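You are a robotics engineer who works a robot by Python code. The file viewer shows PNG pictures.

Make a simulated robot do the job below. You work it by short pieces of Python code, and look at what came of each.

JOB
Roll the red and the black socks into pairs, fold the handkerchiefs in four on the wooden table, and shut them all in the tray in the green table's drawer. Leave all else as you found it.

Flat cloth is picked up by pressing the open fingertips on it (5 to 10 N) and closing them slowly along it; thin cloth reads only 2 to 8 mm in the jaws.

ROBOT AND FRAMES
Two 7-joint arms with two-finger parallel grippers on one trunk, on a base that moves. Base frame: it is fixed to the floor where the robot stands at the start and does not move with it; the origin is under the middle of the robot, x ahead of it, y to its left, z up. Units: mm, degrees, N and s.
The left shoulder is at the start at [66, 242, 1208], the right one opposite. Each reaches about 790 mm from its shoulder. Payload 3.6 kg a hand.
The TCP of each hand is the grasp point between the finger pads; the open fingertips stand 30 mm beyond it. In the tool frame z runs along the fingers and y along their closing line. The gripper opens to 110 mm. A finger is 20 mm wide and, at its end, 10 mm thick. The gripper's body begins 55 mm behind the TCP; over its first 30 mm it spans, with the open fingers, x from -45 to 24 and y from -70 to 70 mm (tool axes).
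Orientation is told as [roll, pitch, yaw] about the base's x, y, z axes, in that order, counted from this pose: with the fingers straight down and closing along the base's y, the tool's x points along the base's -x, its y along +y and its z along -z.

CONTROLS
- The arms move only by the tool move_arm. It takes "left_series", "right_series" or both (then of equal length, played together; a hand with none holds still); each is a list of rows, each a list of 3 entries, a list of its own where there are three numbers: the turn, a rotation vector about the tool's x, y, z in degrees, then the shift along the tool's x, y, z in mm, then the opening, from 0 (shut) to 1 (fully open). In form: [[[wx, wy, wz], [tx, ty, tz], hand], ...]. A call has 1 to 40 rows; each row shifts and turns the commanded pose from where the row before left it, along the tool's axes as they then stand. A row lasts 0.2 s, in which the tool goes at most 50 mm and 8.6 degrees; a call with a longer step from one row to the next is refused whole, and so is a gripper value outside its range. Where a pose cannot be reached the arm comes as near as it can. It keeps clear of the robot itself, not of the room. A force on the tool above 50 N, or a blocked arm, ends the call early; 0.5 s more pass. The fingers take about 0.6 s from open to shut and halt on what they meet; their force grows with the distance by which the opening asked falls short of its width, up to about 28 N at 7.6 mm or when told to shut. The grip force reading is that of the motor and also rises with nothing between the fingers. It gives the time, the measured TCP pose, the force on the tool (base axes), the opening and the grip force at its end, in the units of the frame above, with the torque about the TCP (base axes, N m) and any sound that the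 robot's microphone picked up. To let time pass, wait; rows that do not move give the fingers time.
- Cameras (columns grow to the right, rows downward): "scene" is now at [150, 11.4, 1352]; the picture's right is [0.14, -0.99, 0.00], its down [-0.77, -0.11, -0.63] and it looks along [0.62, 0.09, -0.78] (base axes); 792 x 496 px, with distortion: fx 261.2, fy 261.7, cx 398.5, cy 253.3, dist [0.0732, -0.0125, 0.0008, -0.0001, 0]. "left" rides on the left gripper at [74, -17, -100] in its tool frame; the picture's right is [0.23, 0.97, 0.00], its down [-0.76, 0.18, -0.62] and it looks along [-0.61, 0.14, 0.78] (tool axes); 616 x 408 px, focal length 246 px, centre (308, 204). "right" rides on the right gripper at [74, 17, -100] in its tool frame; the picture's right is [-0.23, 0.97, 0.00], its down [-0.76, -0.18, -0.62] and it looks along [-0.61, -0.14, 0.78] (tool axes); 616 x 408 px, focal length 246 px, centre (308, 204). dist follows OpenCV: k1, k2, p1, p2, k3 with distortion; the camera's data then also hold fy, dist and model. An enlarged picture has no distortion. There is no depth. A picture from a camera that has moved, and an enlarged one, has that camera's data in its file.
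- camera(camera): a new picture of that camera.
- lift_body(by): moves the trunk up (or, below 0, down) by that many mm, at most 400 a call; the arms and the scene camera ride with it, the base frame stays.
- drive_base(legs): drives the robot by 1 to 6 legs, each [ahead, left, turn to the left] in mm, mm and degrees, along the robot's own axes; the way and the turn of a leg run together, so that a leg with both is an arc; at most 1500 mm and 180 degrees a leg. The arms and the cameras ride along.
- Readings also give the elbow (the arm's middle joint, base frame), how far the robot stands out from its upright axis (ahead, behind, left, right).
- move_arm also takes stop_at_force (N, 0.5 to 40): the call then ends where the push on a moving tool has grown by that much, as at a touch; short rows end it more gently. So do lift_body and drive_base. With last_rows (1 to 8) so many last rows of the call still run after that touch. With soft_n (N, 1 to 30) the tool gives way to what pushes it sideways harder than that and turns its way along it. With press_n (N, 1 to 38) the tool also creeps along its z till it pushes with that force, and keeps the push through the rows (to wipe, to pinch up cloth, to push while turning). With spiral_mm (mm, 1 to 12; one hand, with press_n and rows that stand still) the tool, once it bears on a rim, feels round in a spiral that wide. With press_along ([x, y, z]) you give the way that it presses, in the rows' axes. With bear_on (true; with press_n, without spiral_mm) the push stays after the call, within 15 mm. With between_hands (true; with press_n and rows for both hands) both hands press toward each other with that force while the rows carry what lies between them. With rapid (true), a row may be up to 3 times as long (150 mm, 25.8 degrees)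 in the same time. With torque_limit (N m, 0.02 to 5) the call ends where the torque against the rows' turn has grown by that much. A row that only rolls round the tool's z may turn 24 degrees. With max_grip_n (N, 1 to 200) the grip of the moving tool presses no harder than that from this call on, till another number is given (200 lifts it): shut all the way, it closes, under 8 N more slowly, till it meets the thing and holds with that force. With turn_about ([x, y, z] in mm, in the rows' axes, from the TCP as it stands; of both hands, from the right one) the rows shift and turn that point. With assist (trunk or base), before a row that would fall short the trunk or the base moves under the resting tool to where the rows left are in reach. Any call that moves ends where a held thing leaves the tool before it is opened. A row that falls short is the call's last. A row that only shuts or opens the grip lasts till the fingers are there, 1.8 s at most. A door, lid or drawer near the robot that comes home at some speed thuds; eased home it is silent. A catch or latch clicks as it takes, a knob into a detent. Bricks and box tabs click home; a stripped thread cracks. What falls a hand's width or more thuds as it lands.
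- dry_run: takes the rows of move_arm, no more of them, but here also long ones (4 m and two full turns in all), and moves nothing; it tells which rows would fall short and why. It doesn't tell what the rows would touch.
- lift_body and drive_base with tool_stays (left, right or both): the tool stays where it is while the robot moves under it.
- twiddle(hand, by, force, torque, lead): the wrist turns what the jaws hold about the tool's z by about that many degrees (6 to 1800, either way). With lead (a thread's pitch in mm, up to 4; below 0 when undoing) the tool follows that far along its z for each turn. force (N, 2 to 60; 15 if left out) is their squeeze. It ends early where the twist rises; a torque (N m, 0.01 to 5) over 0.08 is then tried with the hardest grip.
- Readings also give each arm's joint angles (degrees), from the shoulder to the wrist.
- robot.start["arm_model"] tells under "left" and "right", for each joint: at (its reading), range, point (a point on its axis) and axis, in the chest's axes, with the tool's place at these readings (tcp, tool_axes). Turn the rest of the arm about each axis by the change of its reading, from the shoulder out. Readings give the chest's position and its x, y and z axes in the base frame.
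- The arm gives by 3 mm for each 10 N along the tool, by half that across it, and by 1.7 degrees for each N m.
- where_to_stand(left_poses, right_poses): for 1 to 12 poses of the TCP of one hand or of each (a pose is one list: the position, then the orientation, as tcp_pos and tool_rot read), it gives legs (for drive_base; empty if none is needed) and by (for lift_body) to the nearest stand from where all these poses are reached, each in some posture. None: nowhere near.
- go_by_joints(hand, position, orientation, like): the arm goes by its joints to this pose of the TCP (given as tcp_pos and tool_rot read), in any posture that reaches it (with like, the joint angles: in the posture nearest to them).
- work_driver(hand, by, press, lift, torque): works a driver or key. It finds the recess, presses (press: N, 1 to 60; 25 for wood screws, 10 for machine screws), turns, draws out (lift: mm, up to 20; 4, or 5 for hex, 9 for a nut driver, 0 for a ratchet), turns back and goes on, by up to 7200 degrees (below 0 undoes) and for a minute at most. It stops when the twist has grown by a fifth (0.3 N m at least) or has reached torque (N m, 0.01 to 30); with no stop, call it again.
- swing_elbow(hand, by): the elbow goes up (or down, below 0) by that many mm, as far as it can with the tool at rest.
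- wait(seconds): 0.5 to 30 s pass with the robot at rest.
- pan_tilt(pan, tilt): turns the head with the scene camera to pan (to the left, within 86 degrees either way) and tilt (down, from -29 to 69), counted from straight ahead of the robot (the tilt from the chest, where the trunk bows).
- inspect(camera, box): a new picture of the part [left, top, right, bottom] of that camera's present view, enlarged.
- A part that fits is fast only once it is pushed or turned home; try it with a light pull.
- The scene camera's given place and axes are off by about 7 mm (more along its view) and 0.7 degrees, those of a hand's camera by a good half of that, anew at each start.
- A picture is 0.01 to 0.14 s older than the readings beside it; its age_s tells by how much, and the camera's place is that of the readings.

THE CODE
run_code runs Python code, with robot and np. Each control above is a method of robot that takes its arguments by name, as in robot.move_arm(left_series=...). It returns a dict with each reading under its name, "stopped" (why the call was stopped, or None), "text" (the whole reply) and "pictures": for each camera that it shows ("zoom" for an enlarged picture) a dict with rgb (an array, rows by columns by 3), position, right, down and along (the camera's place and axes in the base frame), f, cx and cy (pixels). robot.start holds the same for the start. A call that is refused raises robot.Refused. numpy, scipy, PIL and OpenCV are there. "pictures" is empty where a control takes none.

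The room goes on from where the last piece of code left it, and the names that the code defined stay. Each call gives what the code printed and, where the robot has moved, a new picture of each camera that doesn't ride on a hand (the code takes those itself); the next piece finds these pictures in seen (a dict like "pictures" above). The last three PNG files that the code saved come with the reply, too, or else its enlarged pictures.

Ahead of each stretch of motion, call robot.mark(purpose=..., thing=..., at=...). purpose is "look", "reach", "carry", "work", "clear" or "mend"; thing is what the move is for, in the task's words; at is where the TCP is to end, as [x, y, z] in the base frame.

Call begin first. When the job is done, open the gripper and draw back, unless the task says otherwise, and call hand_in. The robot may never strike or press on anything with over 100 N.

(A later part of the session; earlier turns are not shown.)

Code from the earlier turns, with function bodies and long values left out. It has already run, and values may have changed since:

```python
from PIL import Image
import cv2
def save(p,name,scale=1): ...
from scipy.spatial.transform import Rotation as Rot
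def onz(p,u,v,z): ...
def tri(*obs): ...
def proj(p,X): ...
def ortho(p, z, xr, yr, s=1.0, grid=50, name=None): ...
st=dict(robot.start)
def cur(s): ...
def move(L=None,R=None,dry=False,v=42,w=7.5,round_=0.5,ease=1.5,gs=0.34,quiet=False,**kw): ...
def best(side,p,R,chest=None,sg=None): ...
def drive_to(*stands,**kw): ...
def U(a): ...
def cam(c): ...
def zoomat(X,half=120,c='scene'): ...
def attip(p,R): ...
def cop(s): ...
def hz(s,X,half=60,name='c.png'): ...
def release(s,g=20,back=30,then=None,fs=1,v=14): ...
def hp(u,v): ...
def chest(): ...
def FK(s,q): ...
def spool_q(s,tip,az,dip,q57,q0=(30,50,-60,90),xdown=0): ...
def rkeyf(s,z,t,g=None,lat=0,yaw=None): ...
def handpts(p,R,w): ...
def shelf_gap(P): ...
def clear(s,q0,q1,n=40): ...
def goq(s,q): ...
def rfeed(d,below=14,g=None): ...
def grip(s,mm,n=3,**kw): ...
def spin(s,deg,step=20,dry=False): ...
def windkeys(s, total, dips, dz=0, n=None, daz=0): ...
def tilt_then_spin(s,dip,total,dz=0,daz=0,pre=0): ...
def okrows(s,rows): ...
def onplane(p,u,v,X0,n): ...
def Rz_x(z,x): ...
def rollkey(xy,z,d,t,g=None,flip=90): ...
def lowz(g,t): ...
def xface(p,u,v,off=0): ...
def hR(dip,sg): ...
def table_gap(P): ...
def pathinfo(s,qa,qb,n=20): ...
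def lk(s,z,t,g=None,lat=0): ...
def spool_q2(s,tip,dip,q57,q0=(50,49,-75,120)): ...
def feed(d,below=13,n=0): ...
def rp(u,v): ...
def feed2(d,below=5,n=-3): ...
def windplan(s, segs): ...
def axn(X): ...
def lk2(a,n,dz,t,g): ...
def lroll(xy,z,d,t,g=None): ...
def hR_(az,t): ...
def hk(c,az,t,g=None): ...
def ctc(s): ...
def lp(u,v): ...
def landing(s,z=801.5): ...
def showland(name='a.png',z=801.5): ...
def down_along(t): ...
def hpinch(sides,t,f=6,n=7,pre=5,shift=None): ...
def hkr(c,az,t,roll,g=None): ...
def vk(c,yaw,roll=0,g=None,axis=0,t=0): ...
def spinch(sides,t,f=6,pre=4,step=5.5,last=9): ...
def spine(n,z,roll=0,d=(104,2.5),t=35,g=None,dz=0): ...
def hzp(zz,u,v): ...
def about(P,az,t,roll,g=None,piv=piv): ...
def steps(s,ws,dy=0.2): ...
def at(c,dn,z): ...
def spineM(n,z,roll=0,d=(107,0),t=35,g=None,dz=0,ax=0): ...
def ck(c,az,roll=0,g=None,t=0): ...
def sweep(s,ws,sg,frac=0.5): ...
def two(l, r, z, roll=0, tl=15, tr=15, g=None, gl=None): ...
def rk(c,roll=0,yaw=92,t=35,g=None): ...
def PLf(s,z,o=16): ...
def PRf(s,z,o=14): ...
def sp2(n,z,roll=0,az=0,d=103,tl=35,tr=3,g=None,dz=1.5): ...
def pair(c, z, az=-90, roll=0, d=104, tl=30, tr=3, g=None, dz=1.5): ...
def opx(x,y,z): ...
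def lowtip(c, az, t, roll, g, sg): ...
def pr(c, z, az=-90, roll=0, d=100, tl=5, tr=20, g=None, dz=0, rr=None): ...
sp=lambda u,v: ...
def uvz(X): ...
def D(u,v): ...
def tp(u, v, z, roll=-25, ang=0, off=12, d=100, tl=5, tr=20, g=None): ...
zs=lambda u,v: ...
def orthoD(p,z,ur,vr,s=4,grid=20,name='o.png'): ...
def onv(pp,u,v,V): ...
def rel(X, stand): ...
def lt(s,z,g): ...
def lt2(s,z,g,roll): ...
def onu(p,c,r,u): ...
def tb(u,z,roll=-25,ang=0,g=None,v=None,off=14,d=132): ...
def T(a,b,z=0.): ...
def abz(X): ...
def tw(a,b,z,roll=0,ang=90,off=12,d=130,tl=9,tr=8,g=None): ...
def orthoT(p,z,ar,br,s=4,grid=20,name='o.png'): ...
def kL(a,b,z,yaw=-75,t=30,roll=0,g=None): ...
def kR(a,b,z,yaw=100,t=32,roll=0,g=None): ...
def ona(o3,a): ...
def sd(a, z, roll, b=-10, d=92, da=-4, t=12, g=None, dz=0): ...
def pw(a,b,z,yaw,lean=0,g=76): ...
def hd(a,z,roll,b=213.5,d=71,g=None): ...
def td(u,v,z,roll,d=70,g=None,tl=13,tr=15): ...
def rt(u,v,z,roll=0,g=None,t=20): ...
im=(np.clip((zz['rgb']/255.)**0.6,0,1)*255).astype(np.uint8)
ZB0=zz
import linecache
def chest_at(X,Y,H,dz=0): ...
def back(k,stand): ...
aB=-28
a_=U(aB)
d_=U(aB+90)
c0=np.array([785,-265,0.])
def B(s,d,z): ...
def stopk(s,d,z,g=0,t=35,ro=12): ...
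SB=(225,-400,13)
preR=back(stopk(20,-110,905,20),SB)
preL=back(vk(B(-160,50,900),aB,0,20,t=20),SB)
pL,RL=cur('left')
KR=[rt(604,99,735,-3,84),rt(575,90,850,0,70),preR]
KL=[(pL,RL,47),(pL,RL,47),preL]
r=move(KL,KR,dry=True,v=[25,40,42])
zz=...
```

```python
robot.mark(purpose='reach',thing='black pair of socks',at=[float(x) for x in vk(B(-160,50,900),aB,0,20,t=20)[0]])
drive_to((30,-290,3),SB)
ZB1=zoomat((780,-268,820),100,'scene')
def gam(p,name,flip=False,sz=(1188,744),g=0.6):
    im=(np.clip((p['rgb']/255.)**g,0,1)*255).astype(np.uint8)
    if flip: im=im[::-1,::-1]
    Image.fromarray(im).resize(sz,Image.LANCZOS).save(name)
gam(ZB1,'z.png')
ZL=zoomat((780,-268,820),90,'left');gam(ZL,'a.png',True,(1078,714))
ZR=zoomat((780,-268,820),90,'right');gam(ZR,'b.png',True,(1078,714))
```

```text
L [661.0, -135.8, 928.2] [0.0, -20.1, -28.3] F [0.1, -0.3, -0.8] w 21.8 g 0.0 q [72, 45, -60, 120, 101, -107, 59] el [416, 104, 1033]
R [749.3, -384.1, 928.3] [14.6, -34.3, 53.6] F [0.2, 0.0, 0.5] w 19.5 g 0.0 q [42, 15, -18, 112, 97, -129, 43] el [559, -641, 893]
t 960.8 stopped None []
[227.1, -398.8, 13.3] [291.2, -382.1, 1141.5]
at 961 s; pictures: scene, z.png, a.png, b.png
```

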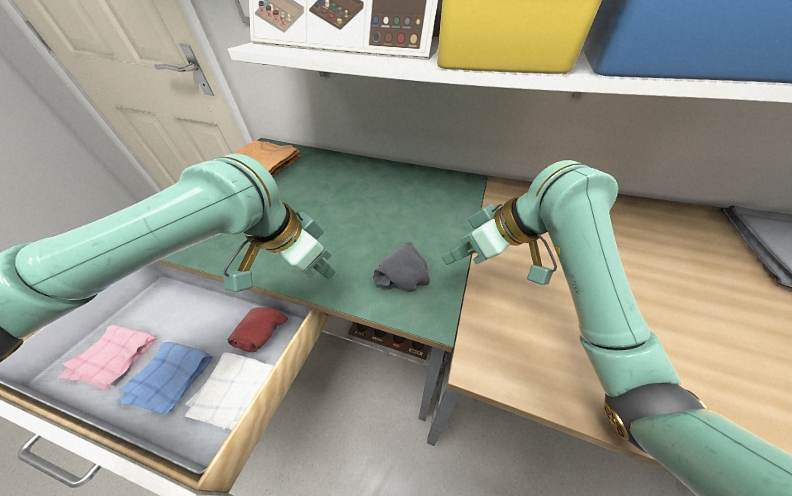

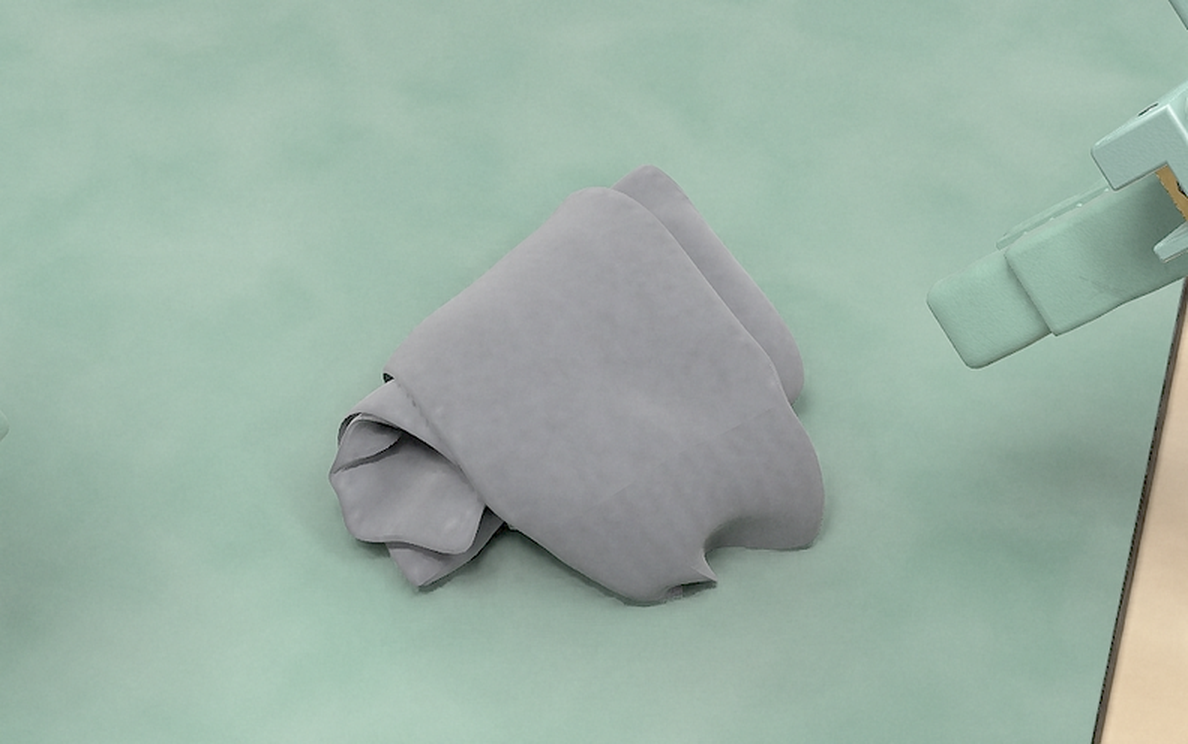

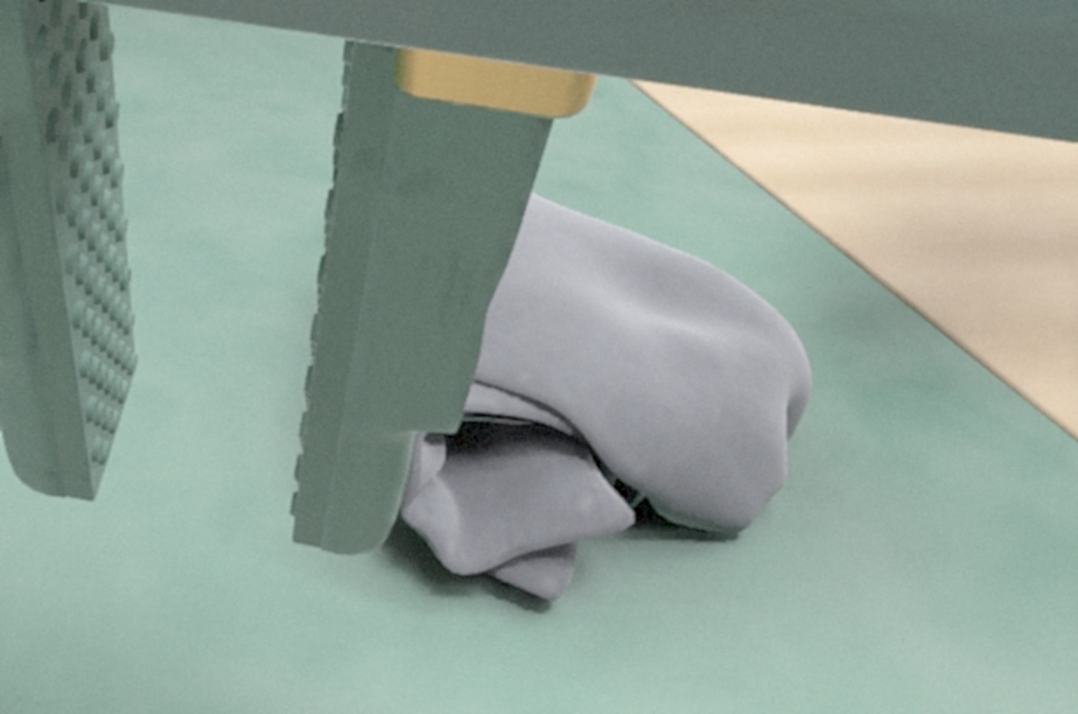

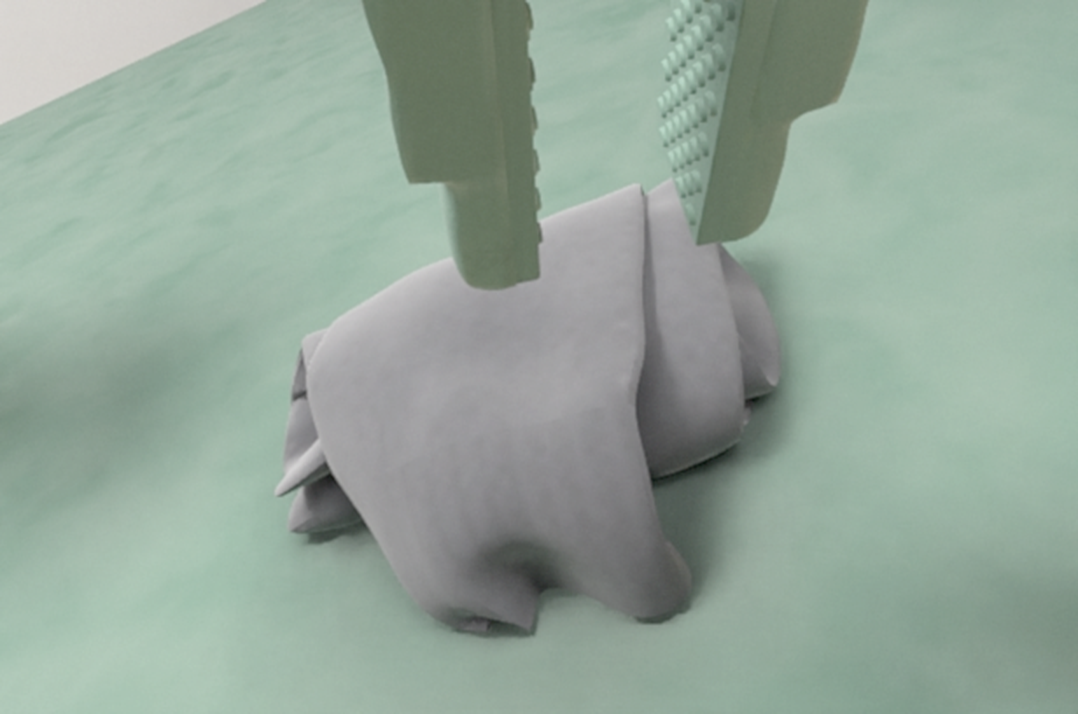

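```python
def sB(X): return np.array([(X-c0)@a_,(X-c0)@d_,X[2]]).round(0)
F={'lower lip':[(ZB0,567/1.5,597/1.5),(ZB1,420/1.5,590/1.5),hzp(ZL,555,598),hzp(ZR,290,530)],
'upper lip':[(ZB0,642/1.5,535/1.5),(ZB1,465/1.5,552/1.5),hzp(ZL,634,520),hzp(ZR,277,493)],
'upper lip2':[(ZB0,490/1.5,565/1.5),(ZB1,355/1.5,540/1.5),hzp(ZL,460,573)],
'cuff pt':[(ZB0,821/1.5,533/1.5),(ZB1,716/1.5,583/1.5),hzp(ZR,533,632)],
'cuff r':[(ZB0,865/1.5,495/1.5),(ZB1,812/1.5,547/1.5),hzp(ZR,670,620)],
'far top':[(ZB0,560/1.5,205/1.5),(ZB1,600/1.5,187/1.5),hzp(ZR,640,185)],
'far top2':[(ZB0,555/1.5,180/1.5),(ZB1,650/1.5,166/1.5),hzp(ZR,670,180)],
'near rim l':[(ZB0,410/1.5,435/1.5),(ZB1,385/1.5,376/1.5)],
'near top':[(ZB0,490/1.5,402/1.5),(ZB1,420/1.5,408/1.5)],
'core top':[(ZB0,490/1.5,435/1.5),(ZB1,362/1.5,415/1.5)]}
for k,o in F.items():
    X,e=tri(*o);print(k,X.round(),sB(X),e)
for nm,px in [('far bottom',(778,385)),('far bottom2',(742,432)),('inner right',(655,478))]:
    print(nm,sB(onz(*hzp(ZR,*px),805)))
def orthoB(p,z,sr,dr,s=5,grid=20,name='o.png'):
    ss=np.arange(sr[1],sr[0],-1/s);ds=np.arange(dr[1],dr[0],-1/s);Dd,Ss=np.meshgrid(ds,ss)
    P=c0+Ss[...,None]*a_+Dd[...,None]*d_+np.array([0,0,z]);uv=proj(p,P).astype(np.float32)
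    im=cv2.remap(np.ascontiguousarray((np.clip((p['rgb']/255.)**0.6,0,1)*255).astype(np.uint8)),uv[...,0],uv[...,1],cv2.INTER_CUBIC);ov=im.copy()
    gu=range(int(np.ceil(sr[0]/grid))*grid,int(sr[1])+1,grid);gv=range(int(np.ceil(dr[0]/grid))*grid,int(dr[1])+1,grid)
    for x in gu: r_=int(round((sr[1]-x)*s));cv2.line(ov,(0,r_),(im.shape[1],r_),(255,255,0),1)
    for y in gv: c_=int(round((dr[1]-y)*s));cv2.line(ov,(c_,0),(c_,im.shape[0]),(255,255,0),1)
    im=cv2.addWeighted(ov,0.3,im,0.7,0)
    for x in gu: cv2.putText(im,str(x),(2,int(round((sr[1]-x)*s))-2),0,0.4,(0,0,255),1,cv2.LINE_AA)
    for y in gv: cv2.putText(im,str(y),(int(round((dr[1]-y)*s))+2,12),0,0.4,(0,0,255),1,cv2.LINE_AA)
    Image.fromarray(im).save(name)
orthoB(ZB1,822,(-110,100),(-110,80),s=4)
```

```text
lower lip [ 714. -239.  805.] [-75. -11. 805.] [1.6, 1.7, 2.4, 0.5]
upper lip [ 714. -252.  825.] [-69. -22. 825.] [1.4, 1.7, 2.0, 0.9]
upper lip2 [ 720. -219.  812.] [-79.  10. 812.] [1.7, 0.8, 2.2]
cuff pt [ 735. -313.  802.] [-22. -66. 802.] [1.7, 2.4, 1.4]
cuff r [ 753. -334.  799.] [  5. -76. 799.] [1.5, 1.3, 1.4]
far top [ 828. -263.  841.] [ 37.  22. 841.] [3.1, 4.5, 2.4]
far top2 [ 838. -269.  840.] [ 49.  22. 840.] [1.0, 2.1, 2.8]
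near rim l [ 768. -213.  815.] [-40.  38. 815.] [2.0, 2.0]
near top [ 753. -227.  831.] [-46.  18. 831.] [3.3, 3.3]
core top [ 736. -218.  840.] [-65.  19. 840.] [0.7, 0.7]
far bottom [ 48. -32. 805.]
far bottom2 [ 35. -42. 805.]
inner right [ 13. -44. 805.]
at 961 s; pictures: o.png
```

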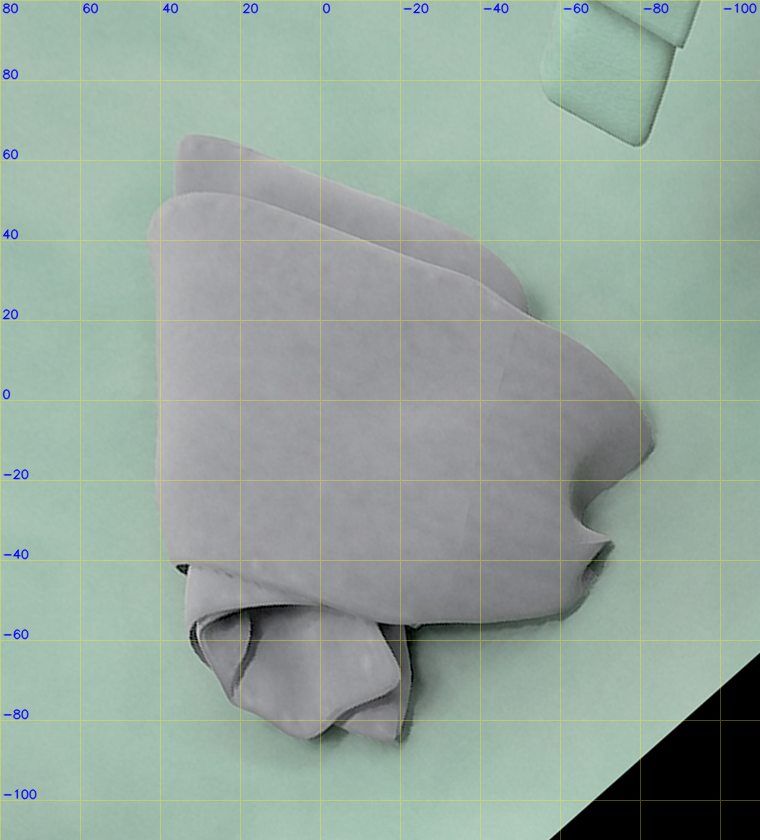

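```python
from scipy.spatial import cKDTree
def hull(k,side):
    p,R_,g=k;g=g or 0;P=[]
    for x in np.linspace(-45,24,8):
        for y in np.linspace(-72,72,15):
            for z in np.linspace(-105,-55,6): P.append([x,y,z])
    for z in np.linspace(-240,-105,12):
        for t in np.linspace(0,2*np.pi,24): P.append([52*np.cos(t),52*np.sin(t),z])
    cy=-17 if side=='left' else 17
    for x in (60,80,100):
        for y in (-25,0,25):
            for z in (-125,-105,-88): P.append([x,y+cy,z])
    for sg in (-1,1):
        for x in (-11,11):
            for z in np.linspace(-55,30,10): P.append([x,sg*(g/2+(10 if z>10 else 20)),z]);P.append([x,sg*g/2,z])
    return p+np.array(P)@R_.T
def hgap(kl,kr): return cKDTree(hull(kl,'left')).query(hull(kr,'right'))[0].min().round()
for tl in (14,20):
  for ro in (10,16):
    kl=vk(B(-58,4,808),aB,0,22,t=tl);kr=stopk(63,14,812,0,38,ro)
    print(tl,ro,hgap(kl,kr),hull(kl,'left')[:,2].min().round(),hull(kr,'right')[:,2].min().round(),shelf_gap(hull(kr,'right')).min().round(),best('right',kr[0],kr[1],None,-1)[:2])
```

```text
14 10 40.0 805.0 804.0 145.0 (array([ 70.7,  23.9, -69. ,  75.4,  89.8, -61.2,  13.6]), np.float64(46.91056490179474))
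14 16 47.0 805.0 803.0 135.0 (array([ 71.7,  23.6, -69.5,  71.1,  99.2, -60.9,   8.9]), np.float64(46.56964722246414))
20 10 50.0 804.0 804.0 145.0 (array([ 70.7,  23.9, -69. ,  75.4,  89.8, -61.2,  13.6]), np.float64(46.91056490179474))
20 16 57.0 804.0 803.0 135.0 (array([ 71.7,  23.6, -69.5,  71.1,  99.2, -60.9,   8.9]), np.float64(46.56964722246414))
at 961 s; pictures: none, as the robot has not moved
```

```python
KL=[vk(B(-115,12,855),aB,0,22,t=17),vk(B(-100,4,809),aB,0,22,t=15)]
KR=[stopk(74,0,878,0,38,12),stopk(69,14,814,0,38,12)]
r=move(KL,KR,dry=True,v=[35,22])
if 'every row is in reach' in r['text']:
    robot.mark(purpose='reach',thing='black pair of socks',at=[float(x) for x in KL[-1][0]])
    move(KL,KR,v=[35,22])
    gam(zoomat((780,-268,820),100,'scene'),'z.png')
    gam(zoomat(B(-55,0,820),60,'left'),'a.png',True,(1078,714))
    gam(zoomat(B(20,0,820),60,'right'),'b.png',True,(1078,714))
```

```text
8 rows: every row is in reach
L [690.7, -210.7, 838.6] [0.0, -15.0, -27.9] F [0.0, -0.3, -0.3] w 21.8 g 0.2 q [67, 28, -69, 105, 88, -105, 60] el [464, 34, 985]
R [847.8, -303.3, 837.7] [14.8, -36.9, 52.9] F [0.3, 0.1, 0.3] w 0.0 g 21.5 q [50, 0, -16, 73, 69, -99, 5] el [574, -555, 911]
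t 962.7 stopped None ["left joints allow a turn about the tool's z of: [230.0, -110.0]", "right joints allow a turn about the tool's z of: [180.0, -180.0]"]
at 963 s; pictures: scene, z.png, a.png, b.png
```

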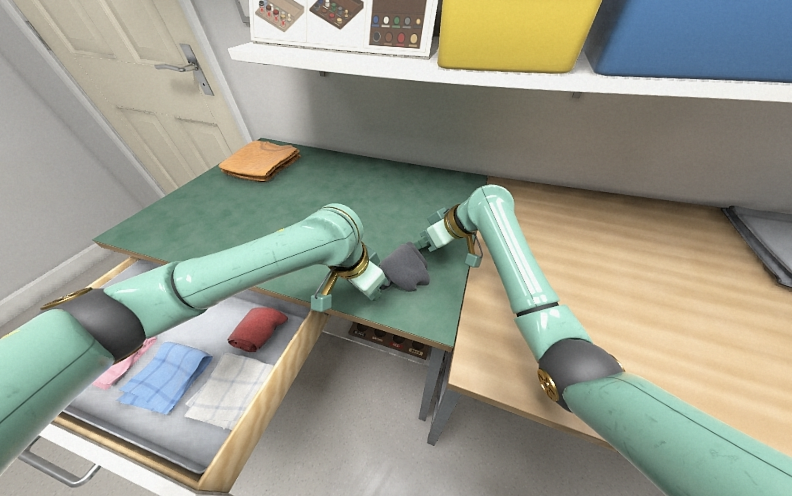

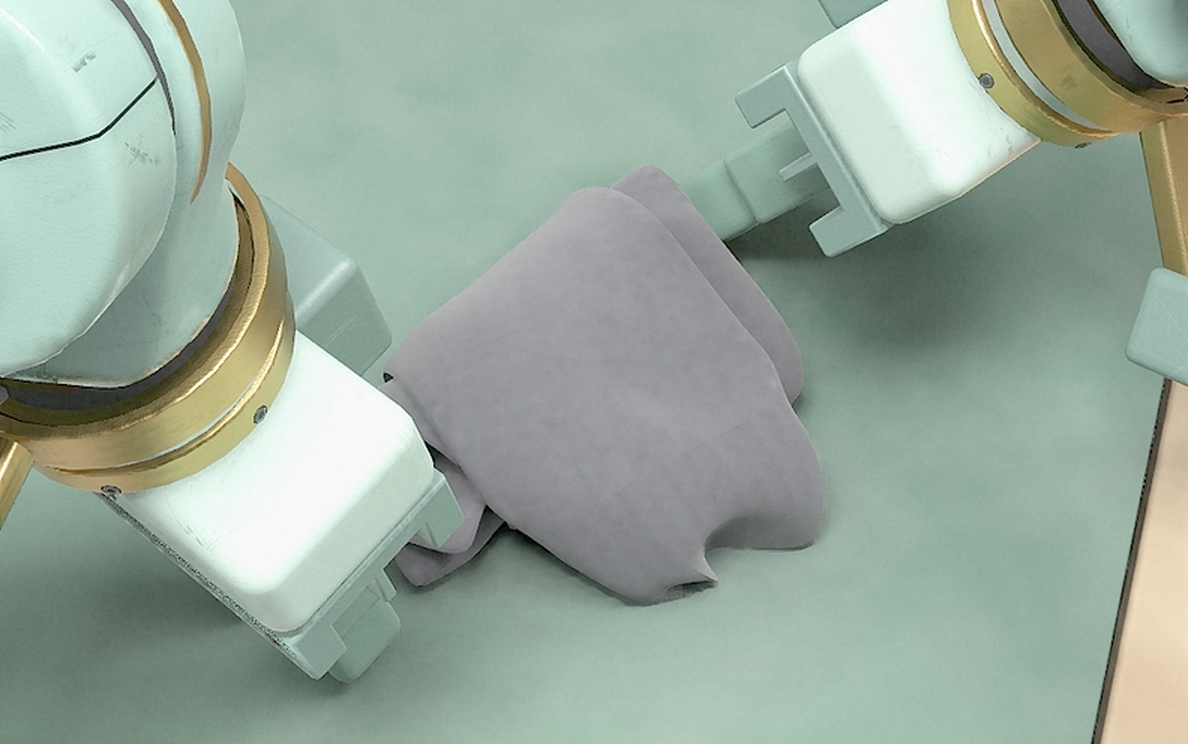

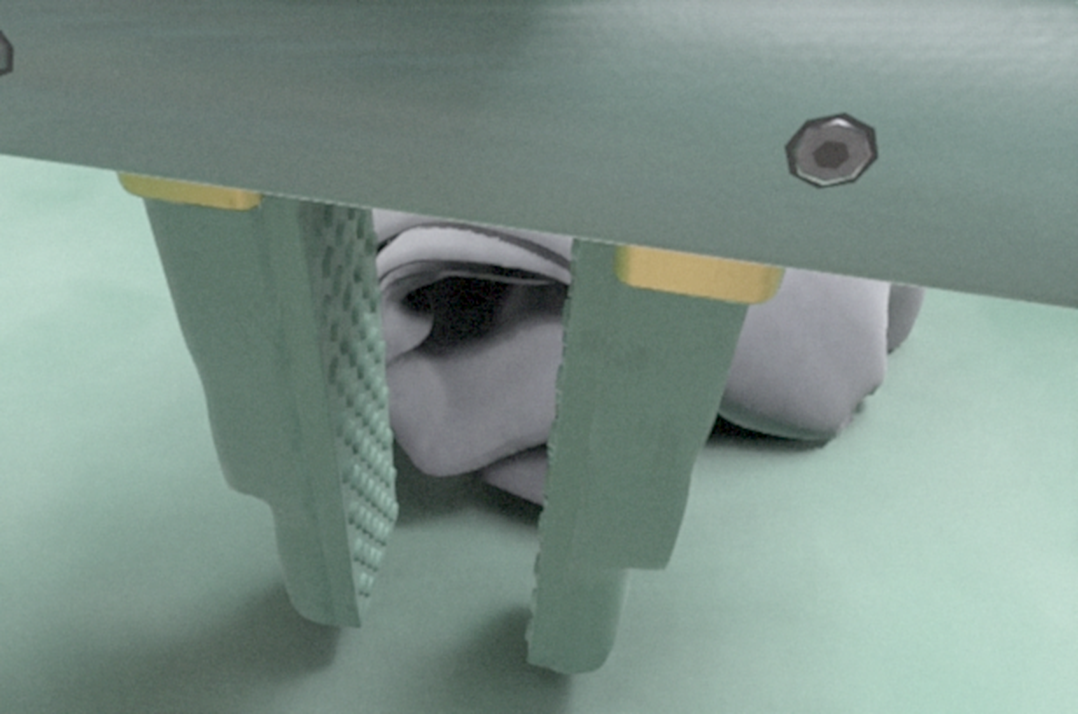

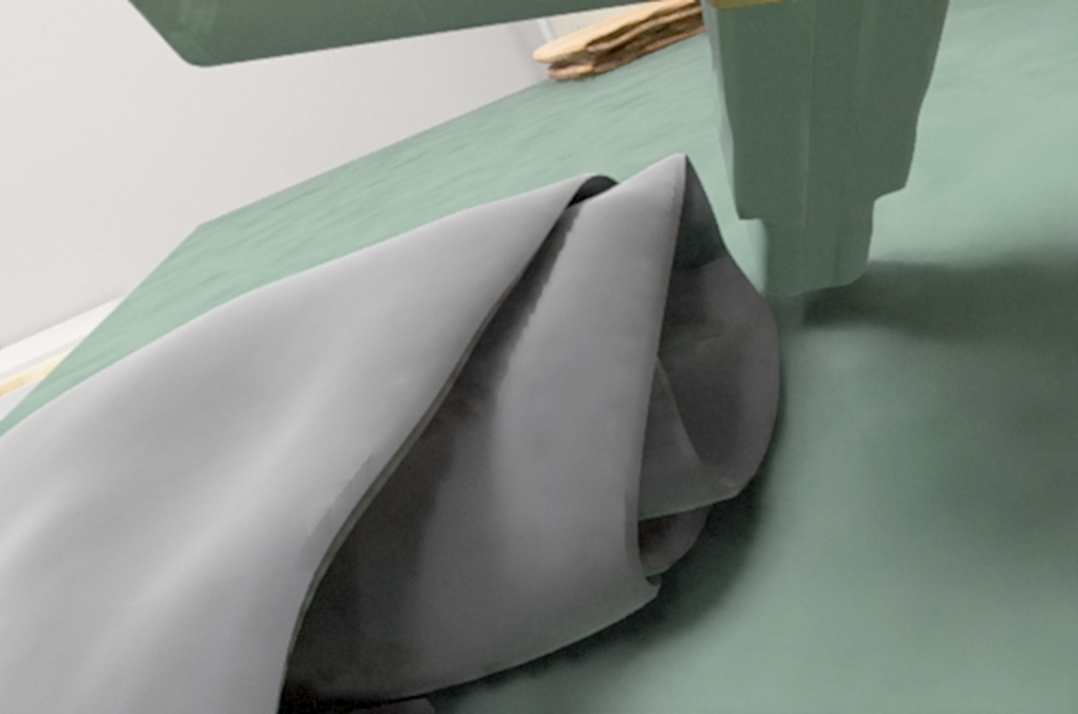

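```python
KL=[vk(B(-90,4,807),aB,0,13,t=15),vk(B(-62,4,807),aB,0,13,t=15)]
KR=[stopk(64,10,812,0,38,12),stopk(58,8,812,0,38,12)]
r=move(KL,KR,dry=True,v=7)
if 'every row is in reach' in r['text']:
    robot.mark(purpose='work',thing='black pair of socks',at=[float(x) for x in KL[-1][0]])
    move(KL,KR,v=7,stop_at_force=5)
    gam(zoomat((780,-268,820),100,'scene'),'z.png')
    gam(zoomat(B(-45,0,820),60,'left'),'a.png',True,(1078,714))
    gam(zoomat(B(10,0,820),70,'right'),'b.png',True,(1078,714))
```

```text
8 rows: every row is in reach
L [725.2, -229.0, 836.0] [-0.1, -15.0, -28.4] F [-0.3, 0.3, -0.5] w 12.8 g 0.0 q [69, 22, -69, 95, 87, -104, 56] el [486, 5, 987]
R [835.6, -304.0, 834.7] [15.3, -37.2, 52.5] F [0.3, 0.0, 0.7] w 0.0 g 21.7 q [47, 0, -16, 77, 69, -100, 7] el [565, -558, 902]
t 964.8 stopped None ["left joints allow a turn about the tool's z of: [220.0, -110.0]", "right joints allow a turn about the tool's z of: [150.0, -180.0]"]
at 965 s; pictures: scene, z.png, a.png, b.png
```

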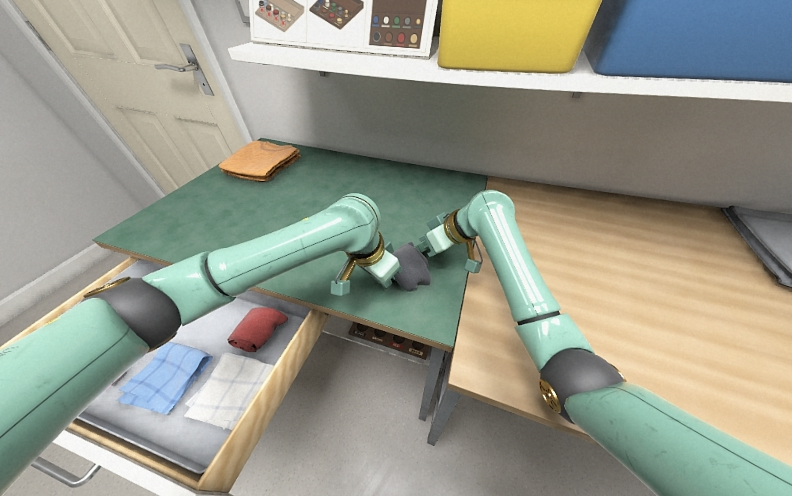

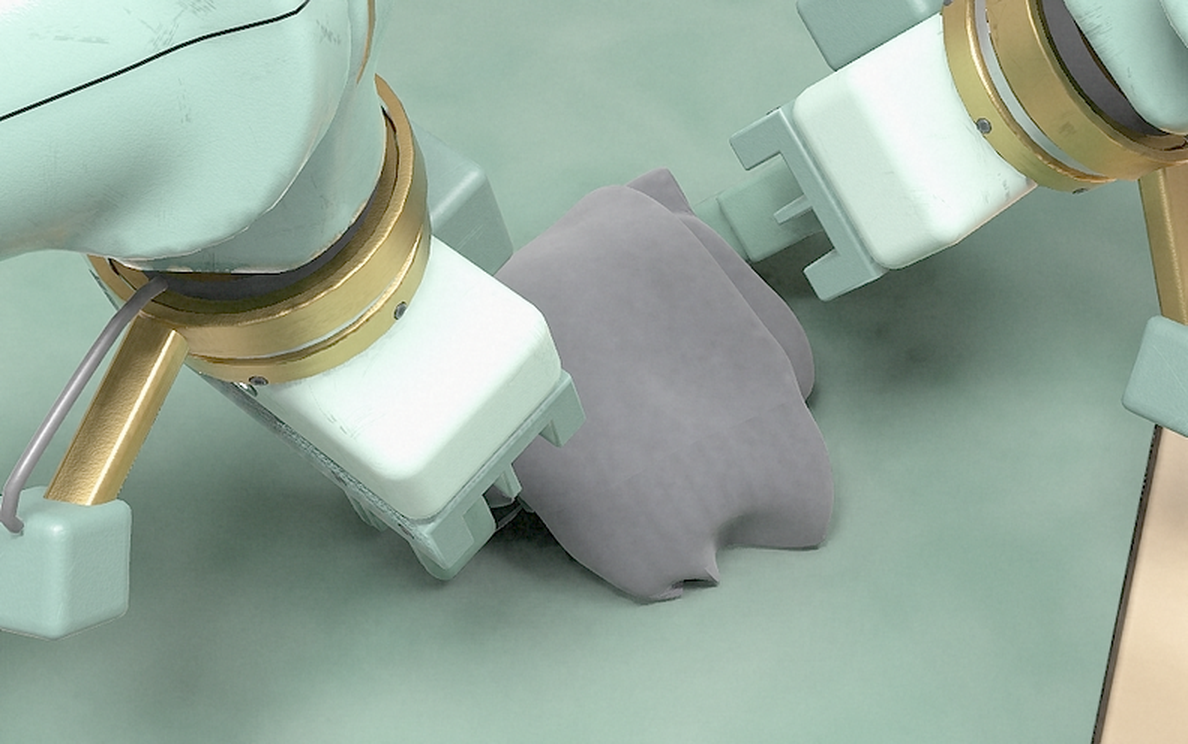

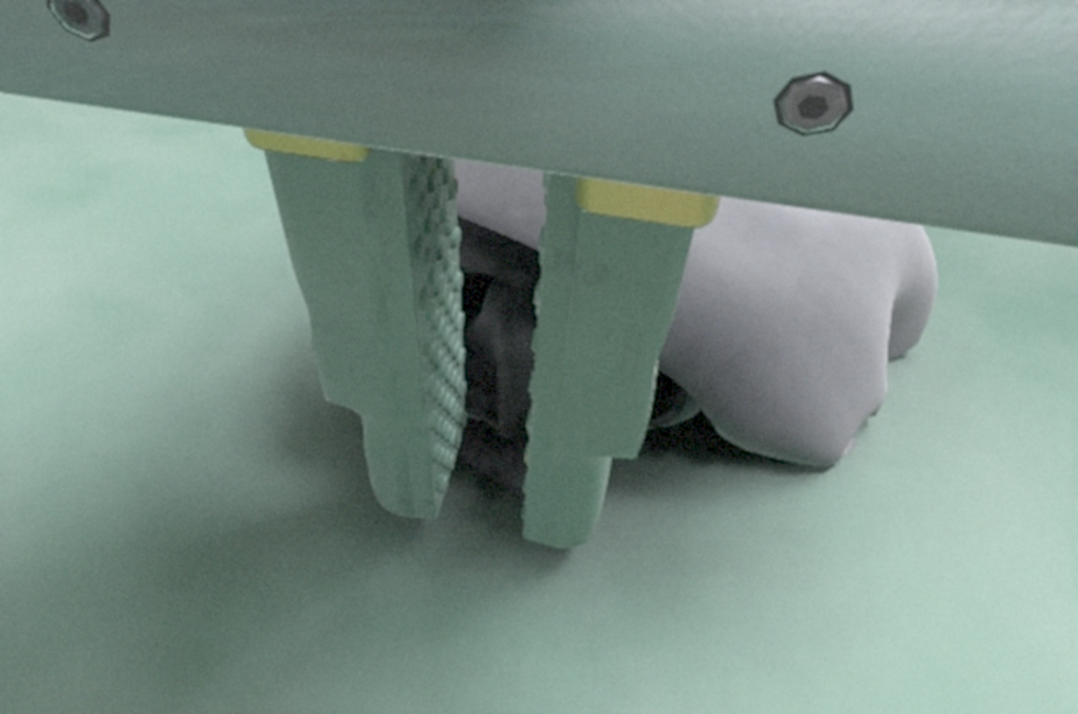

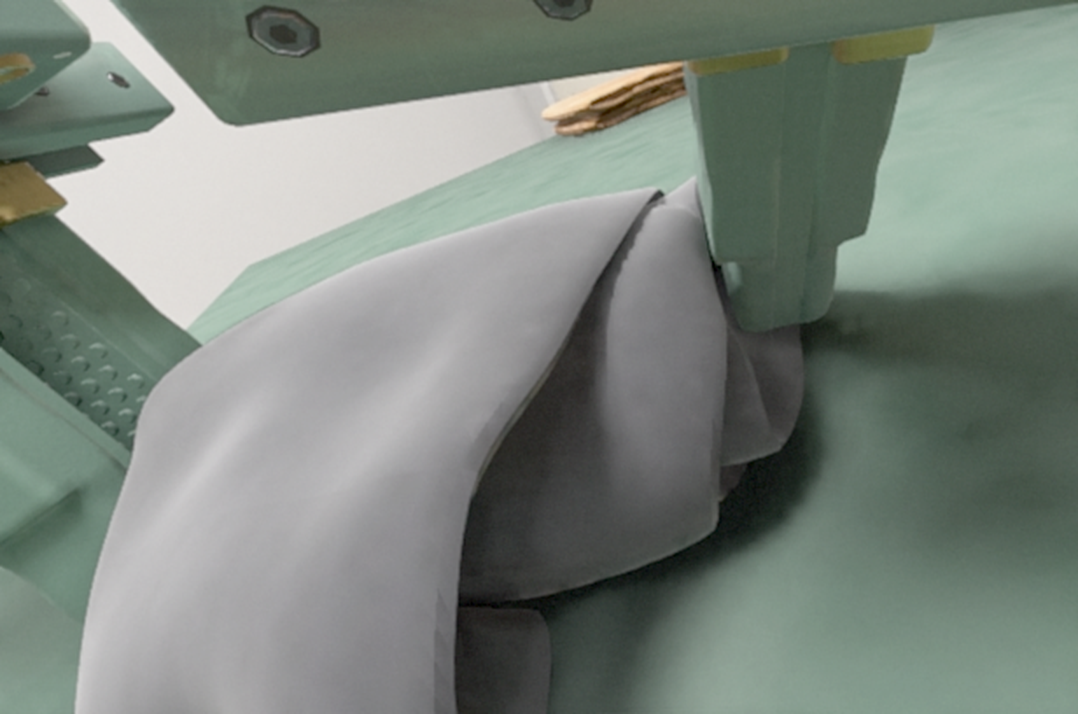

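```python
KL=[vk(B(-76,4,812),aB,0,20,t=15),vk(B(-70,2,866),aB,0,60,t=17),vk(B(-6,-3,864),aB,0,100,t=20)]
KR=[stopk(70,4,818,0,38,12),stopk(72,-60,860,15,36,10),stopk(10,-190,890,30,35,4)]
print(hgap(KL[1],KR[1]),hgap(KL[2],KR[2]))
r=move(KL,KR,dry=True,v=[12,30,40])
if 'every row is in reach' in r['text']:
    robot.mark(purpose='reach',thing='black pair of socks',at=[float(x) for x in vk(B(0,-3,807),aB,0,100,t=20)[0]])
    move(KL,KR,v=[12,30,40])
    ZB2=zoomat((780,-268,820),100,'scene');gam(ZB2,'z.png')
    ZL=zoomat(B(-10,-5,825),80,'left');gam(ZL,'a.png',True,(1078,714))
    ZR=zoomat(B(0,0,830),80,'right');gam(ZR,'b.png',True,(1078,714))
```

```text
69.0 108.0
9 rows: every row is in reach
L [769.8, -259.9, 892.0] [-0.2, -20.0, -27.8] F [-0.2, 0.0, -0.9] w 99.5 g 0.1 q [75, 15, -66, 88, 88, -104, 56] el [516, -24, 1013]
R [698.1, -453.7, 914.5] [5.1, -35.0, 59.2] F [0.1, 0.3, 0.4] w 29.0 g 0.0 q [29, 25, -12, 131, 98, -129, 41] el [506, -707, 874]
t 967.1 stopped None ["left joints allow a turn about the tool's z of: [220.0, -110.0]", "right joints allow a turn about the tool's z of: [130.0, -220.0]"]
at 967 s; pictures: scene, z.png, a.png, b.png
```

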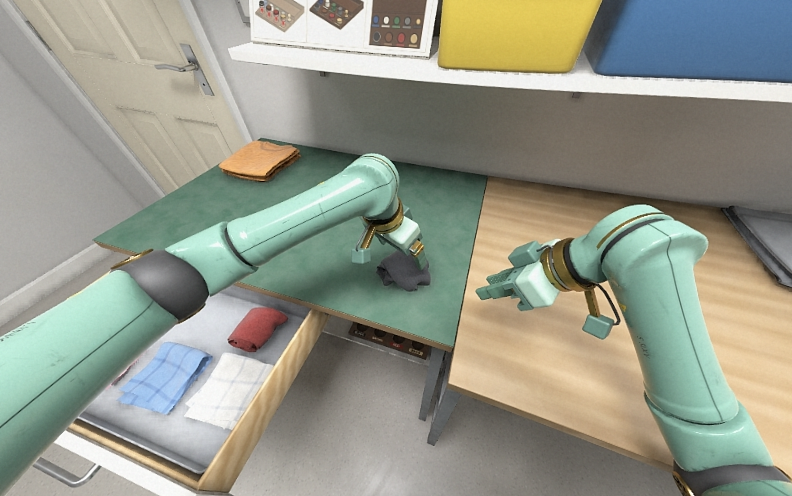

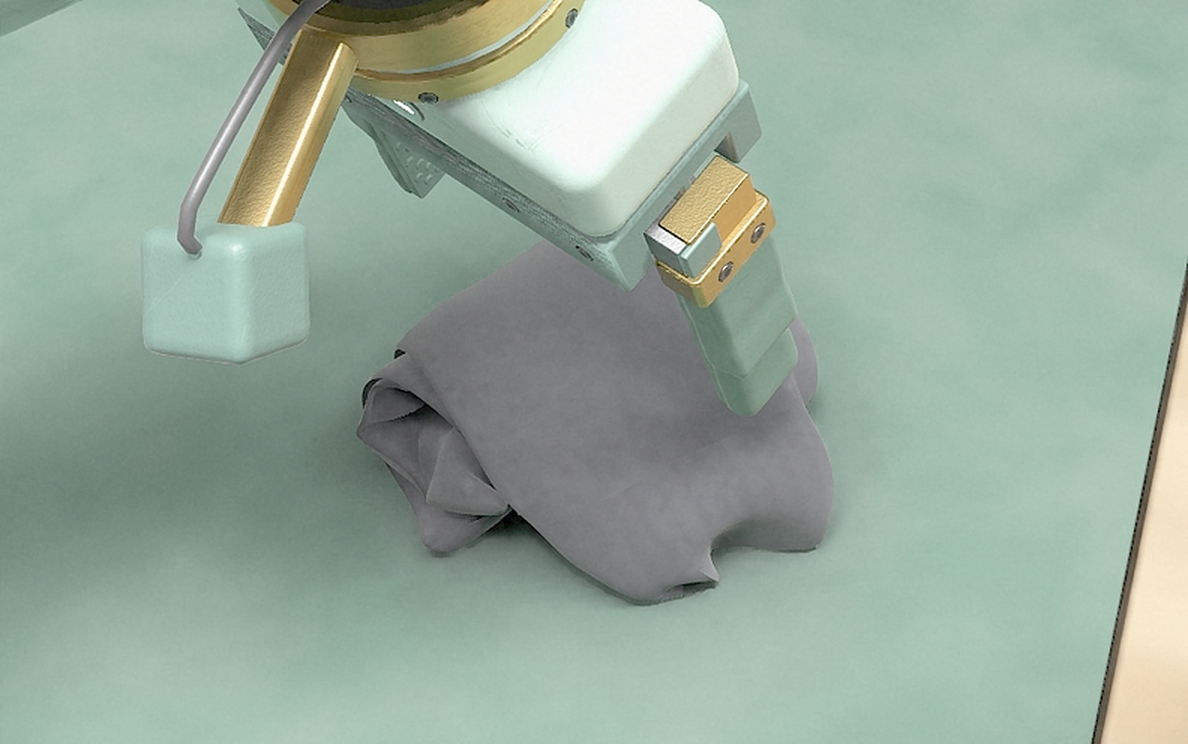

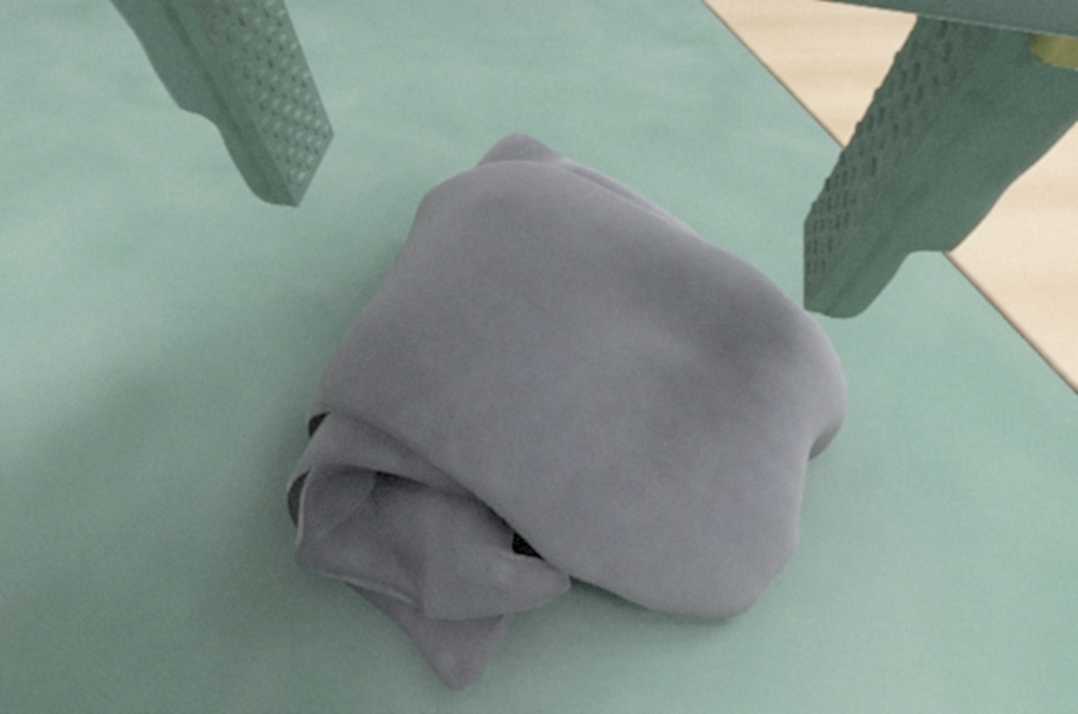

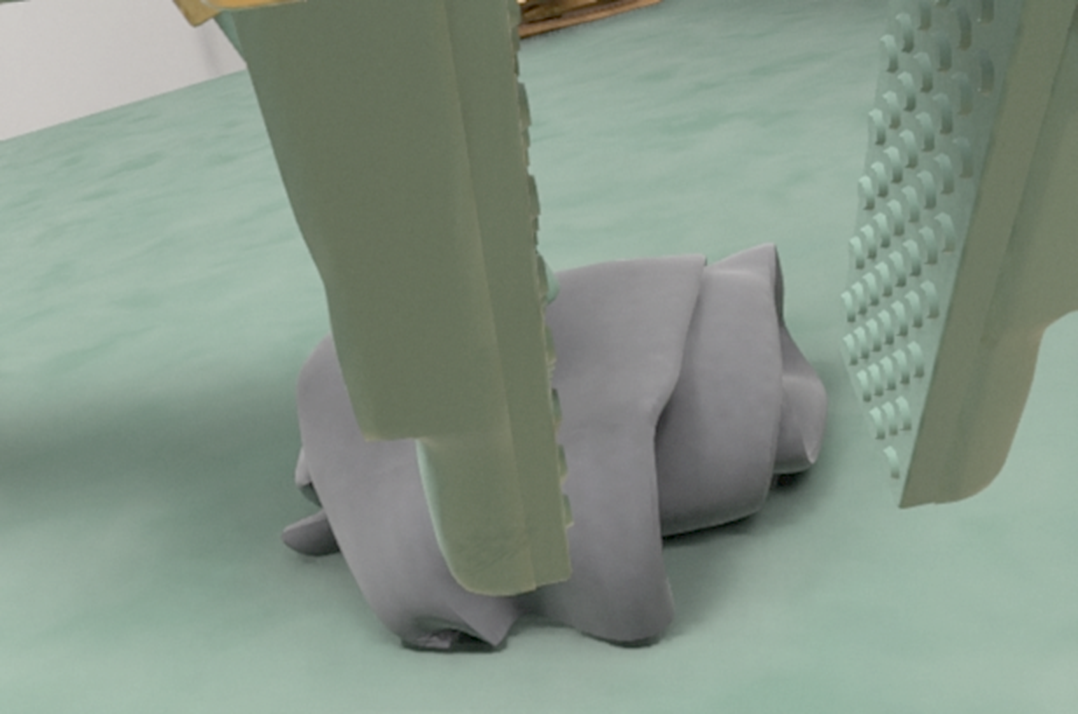

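```python
for nm,o in {'lower lip':[(ZB2,438/1.5,553/1.5),hzp(ZL,457,688),hzp(ZR,284,540)],'lip left':[(ZB2,358/1.5,433/1.5),hzp(ZL,297,562)],'rim l':[(ZB2,396/1.5,352/1.5),hzp(ZL,310,420)],'far top2':[hzp(ZL,517,134),hzp(ZR,773,245)]}.items():
    X,e=tri(*o);print(nm,sB(X),e)
print([sB(onz(*hzp(ZL,*p),822)).tolist() for p in [(345,345),(385,280),(420,205)]])
KL=[vk(B(-5,-3,830),aB,0,104,t=20),vk(B(-5,-3,807),aB,0,104,t=20)]
r=move(KL,dry=True,v=[25,12])
if 'every row is in reach' in r['text']:
    move(KL,v=[25,12],stop_at_force=5)
    gam(zoomat((780,-268,820),100,'scene'),'z.png')
    gam(zoomat(B(-10,-5,825),80,'left'),'a.png',True,(1078,714))
    gam(zoomat(B(0,0,830),80,'right'),'b.png',True,(1078,714))
```

```text
lower lip [-65.  -4. 804.] [0.8, 0.6, 0.9]
lip left [-61.  26. 824.] [0.2, 0.2]
rim l [-38.  35. 827.] [0.6, 0.6]
far top2 [ 61.  18. 836.] [0.3, 0.3]
[[-15.0, 39.0, 822.0], [6.0, 38.0, 822.0], [37.0, 40.0, 822.0]]
5 rows: every row is in reach
L [769.8, -260.3, 836.3] [0.0, -20.3, -27.8] F [0.4, 0.7, 3.5] w 103.5 g 0.1 q [69, 14, -68, 85, 80, -96, 50] el [504, -30, 985]
t 969.8 stopped None ["left joints allow a turn about the tool's z of: [220.0, -140.0]"]
at 970 s; pictures: scene, z.png, a.png, b.png
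```

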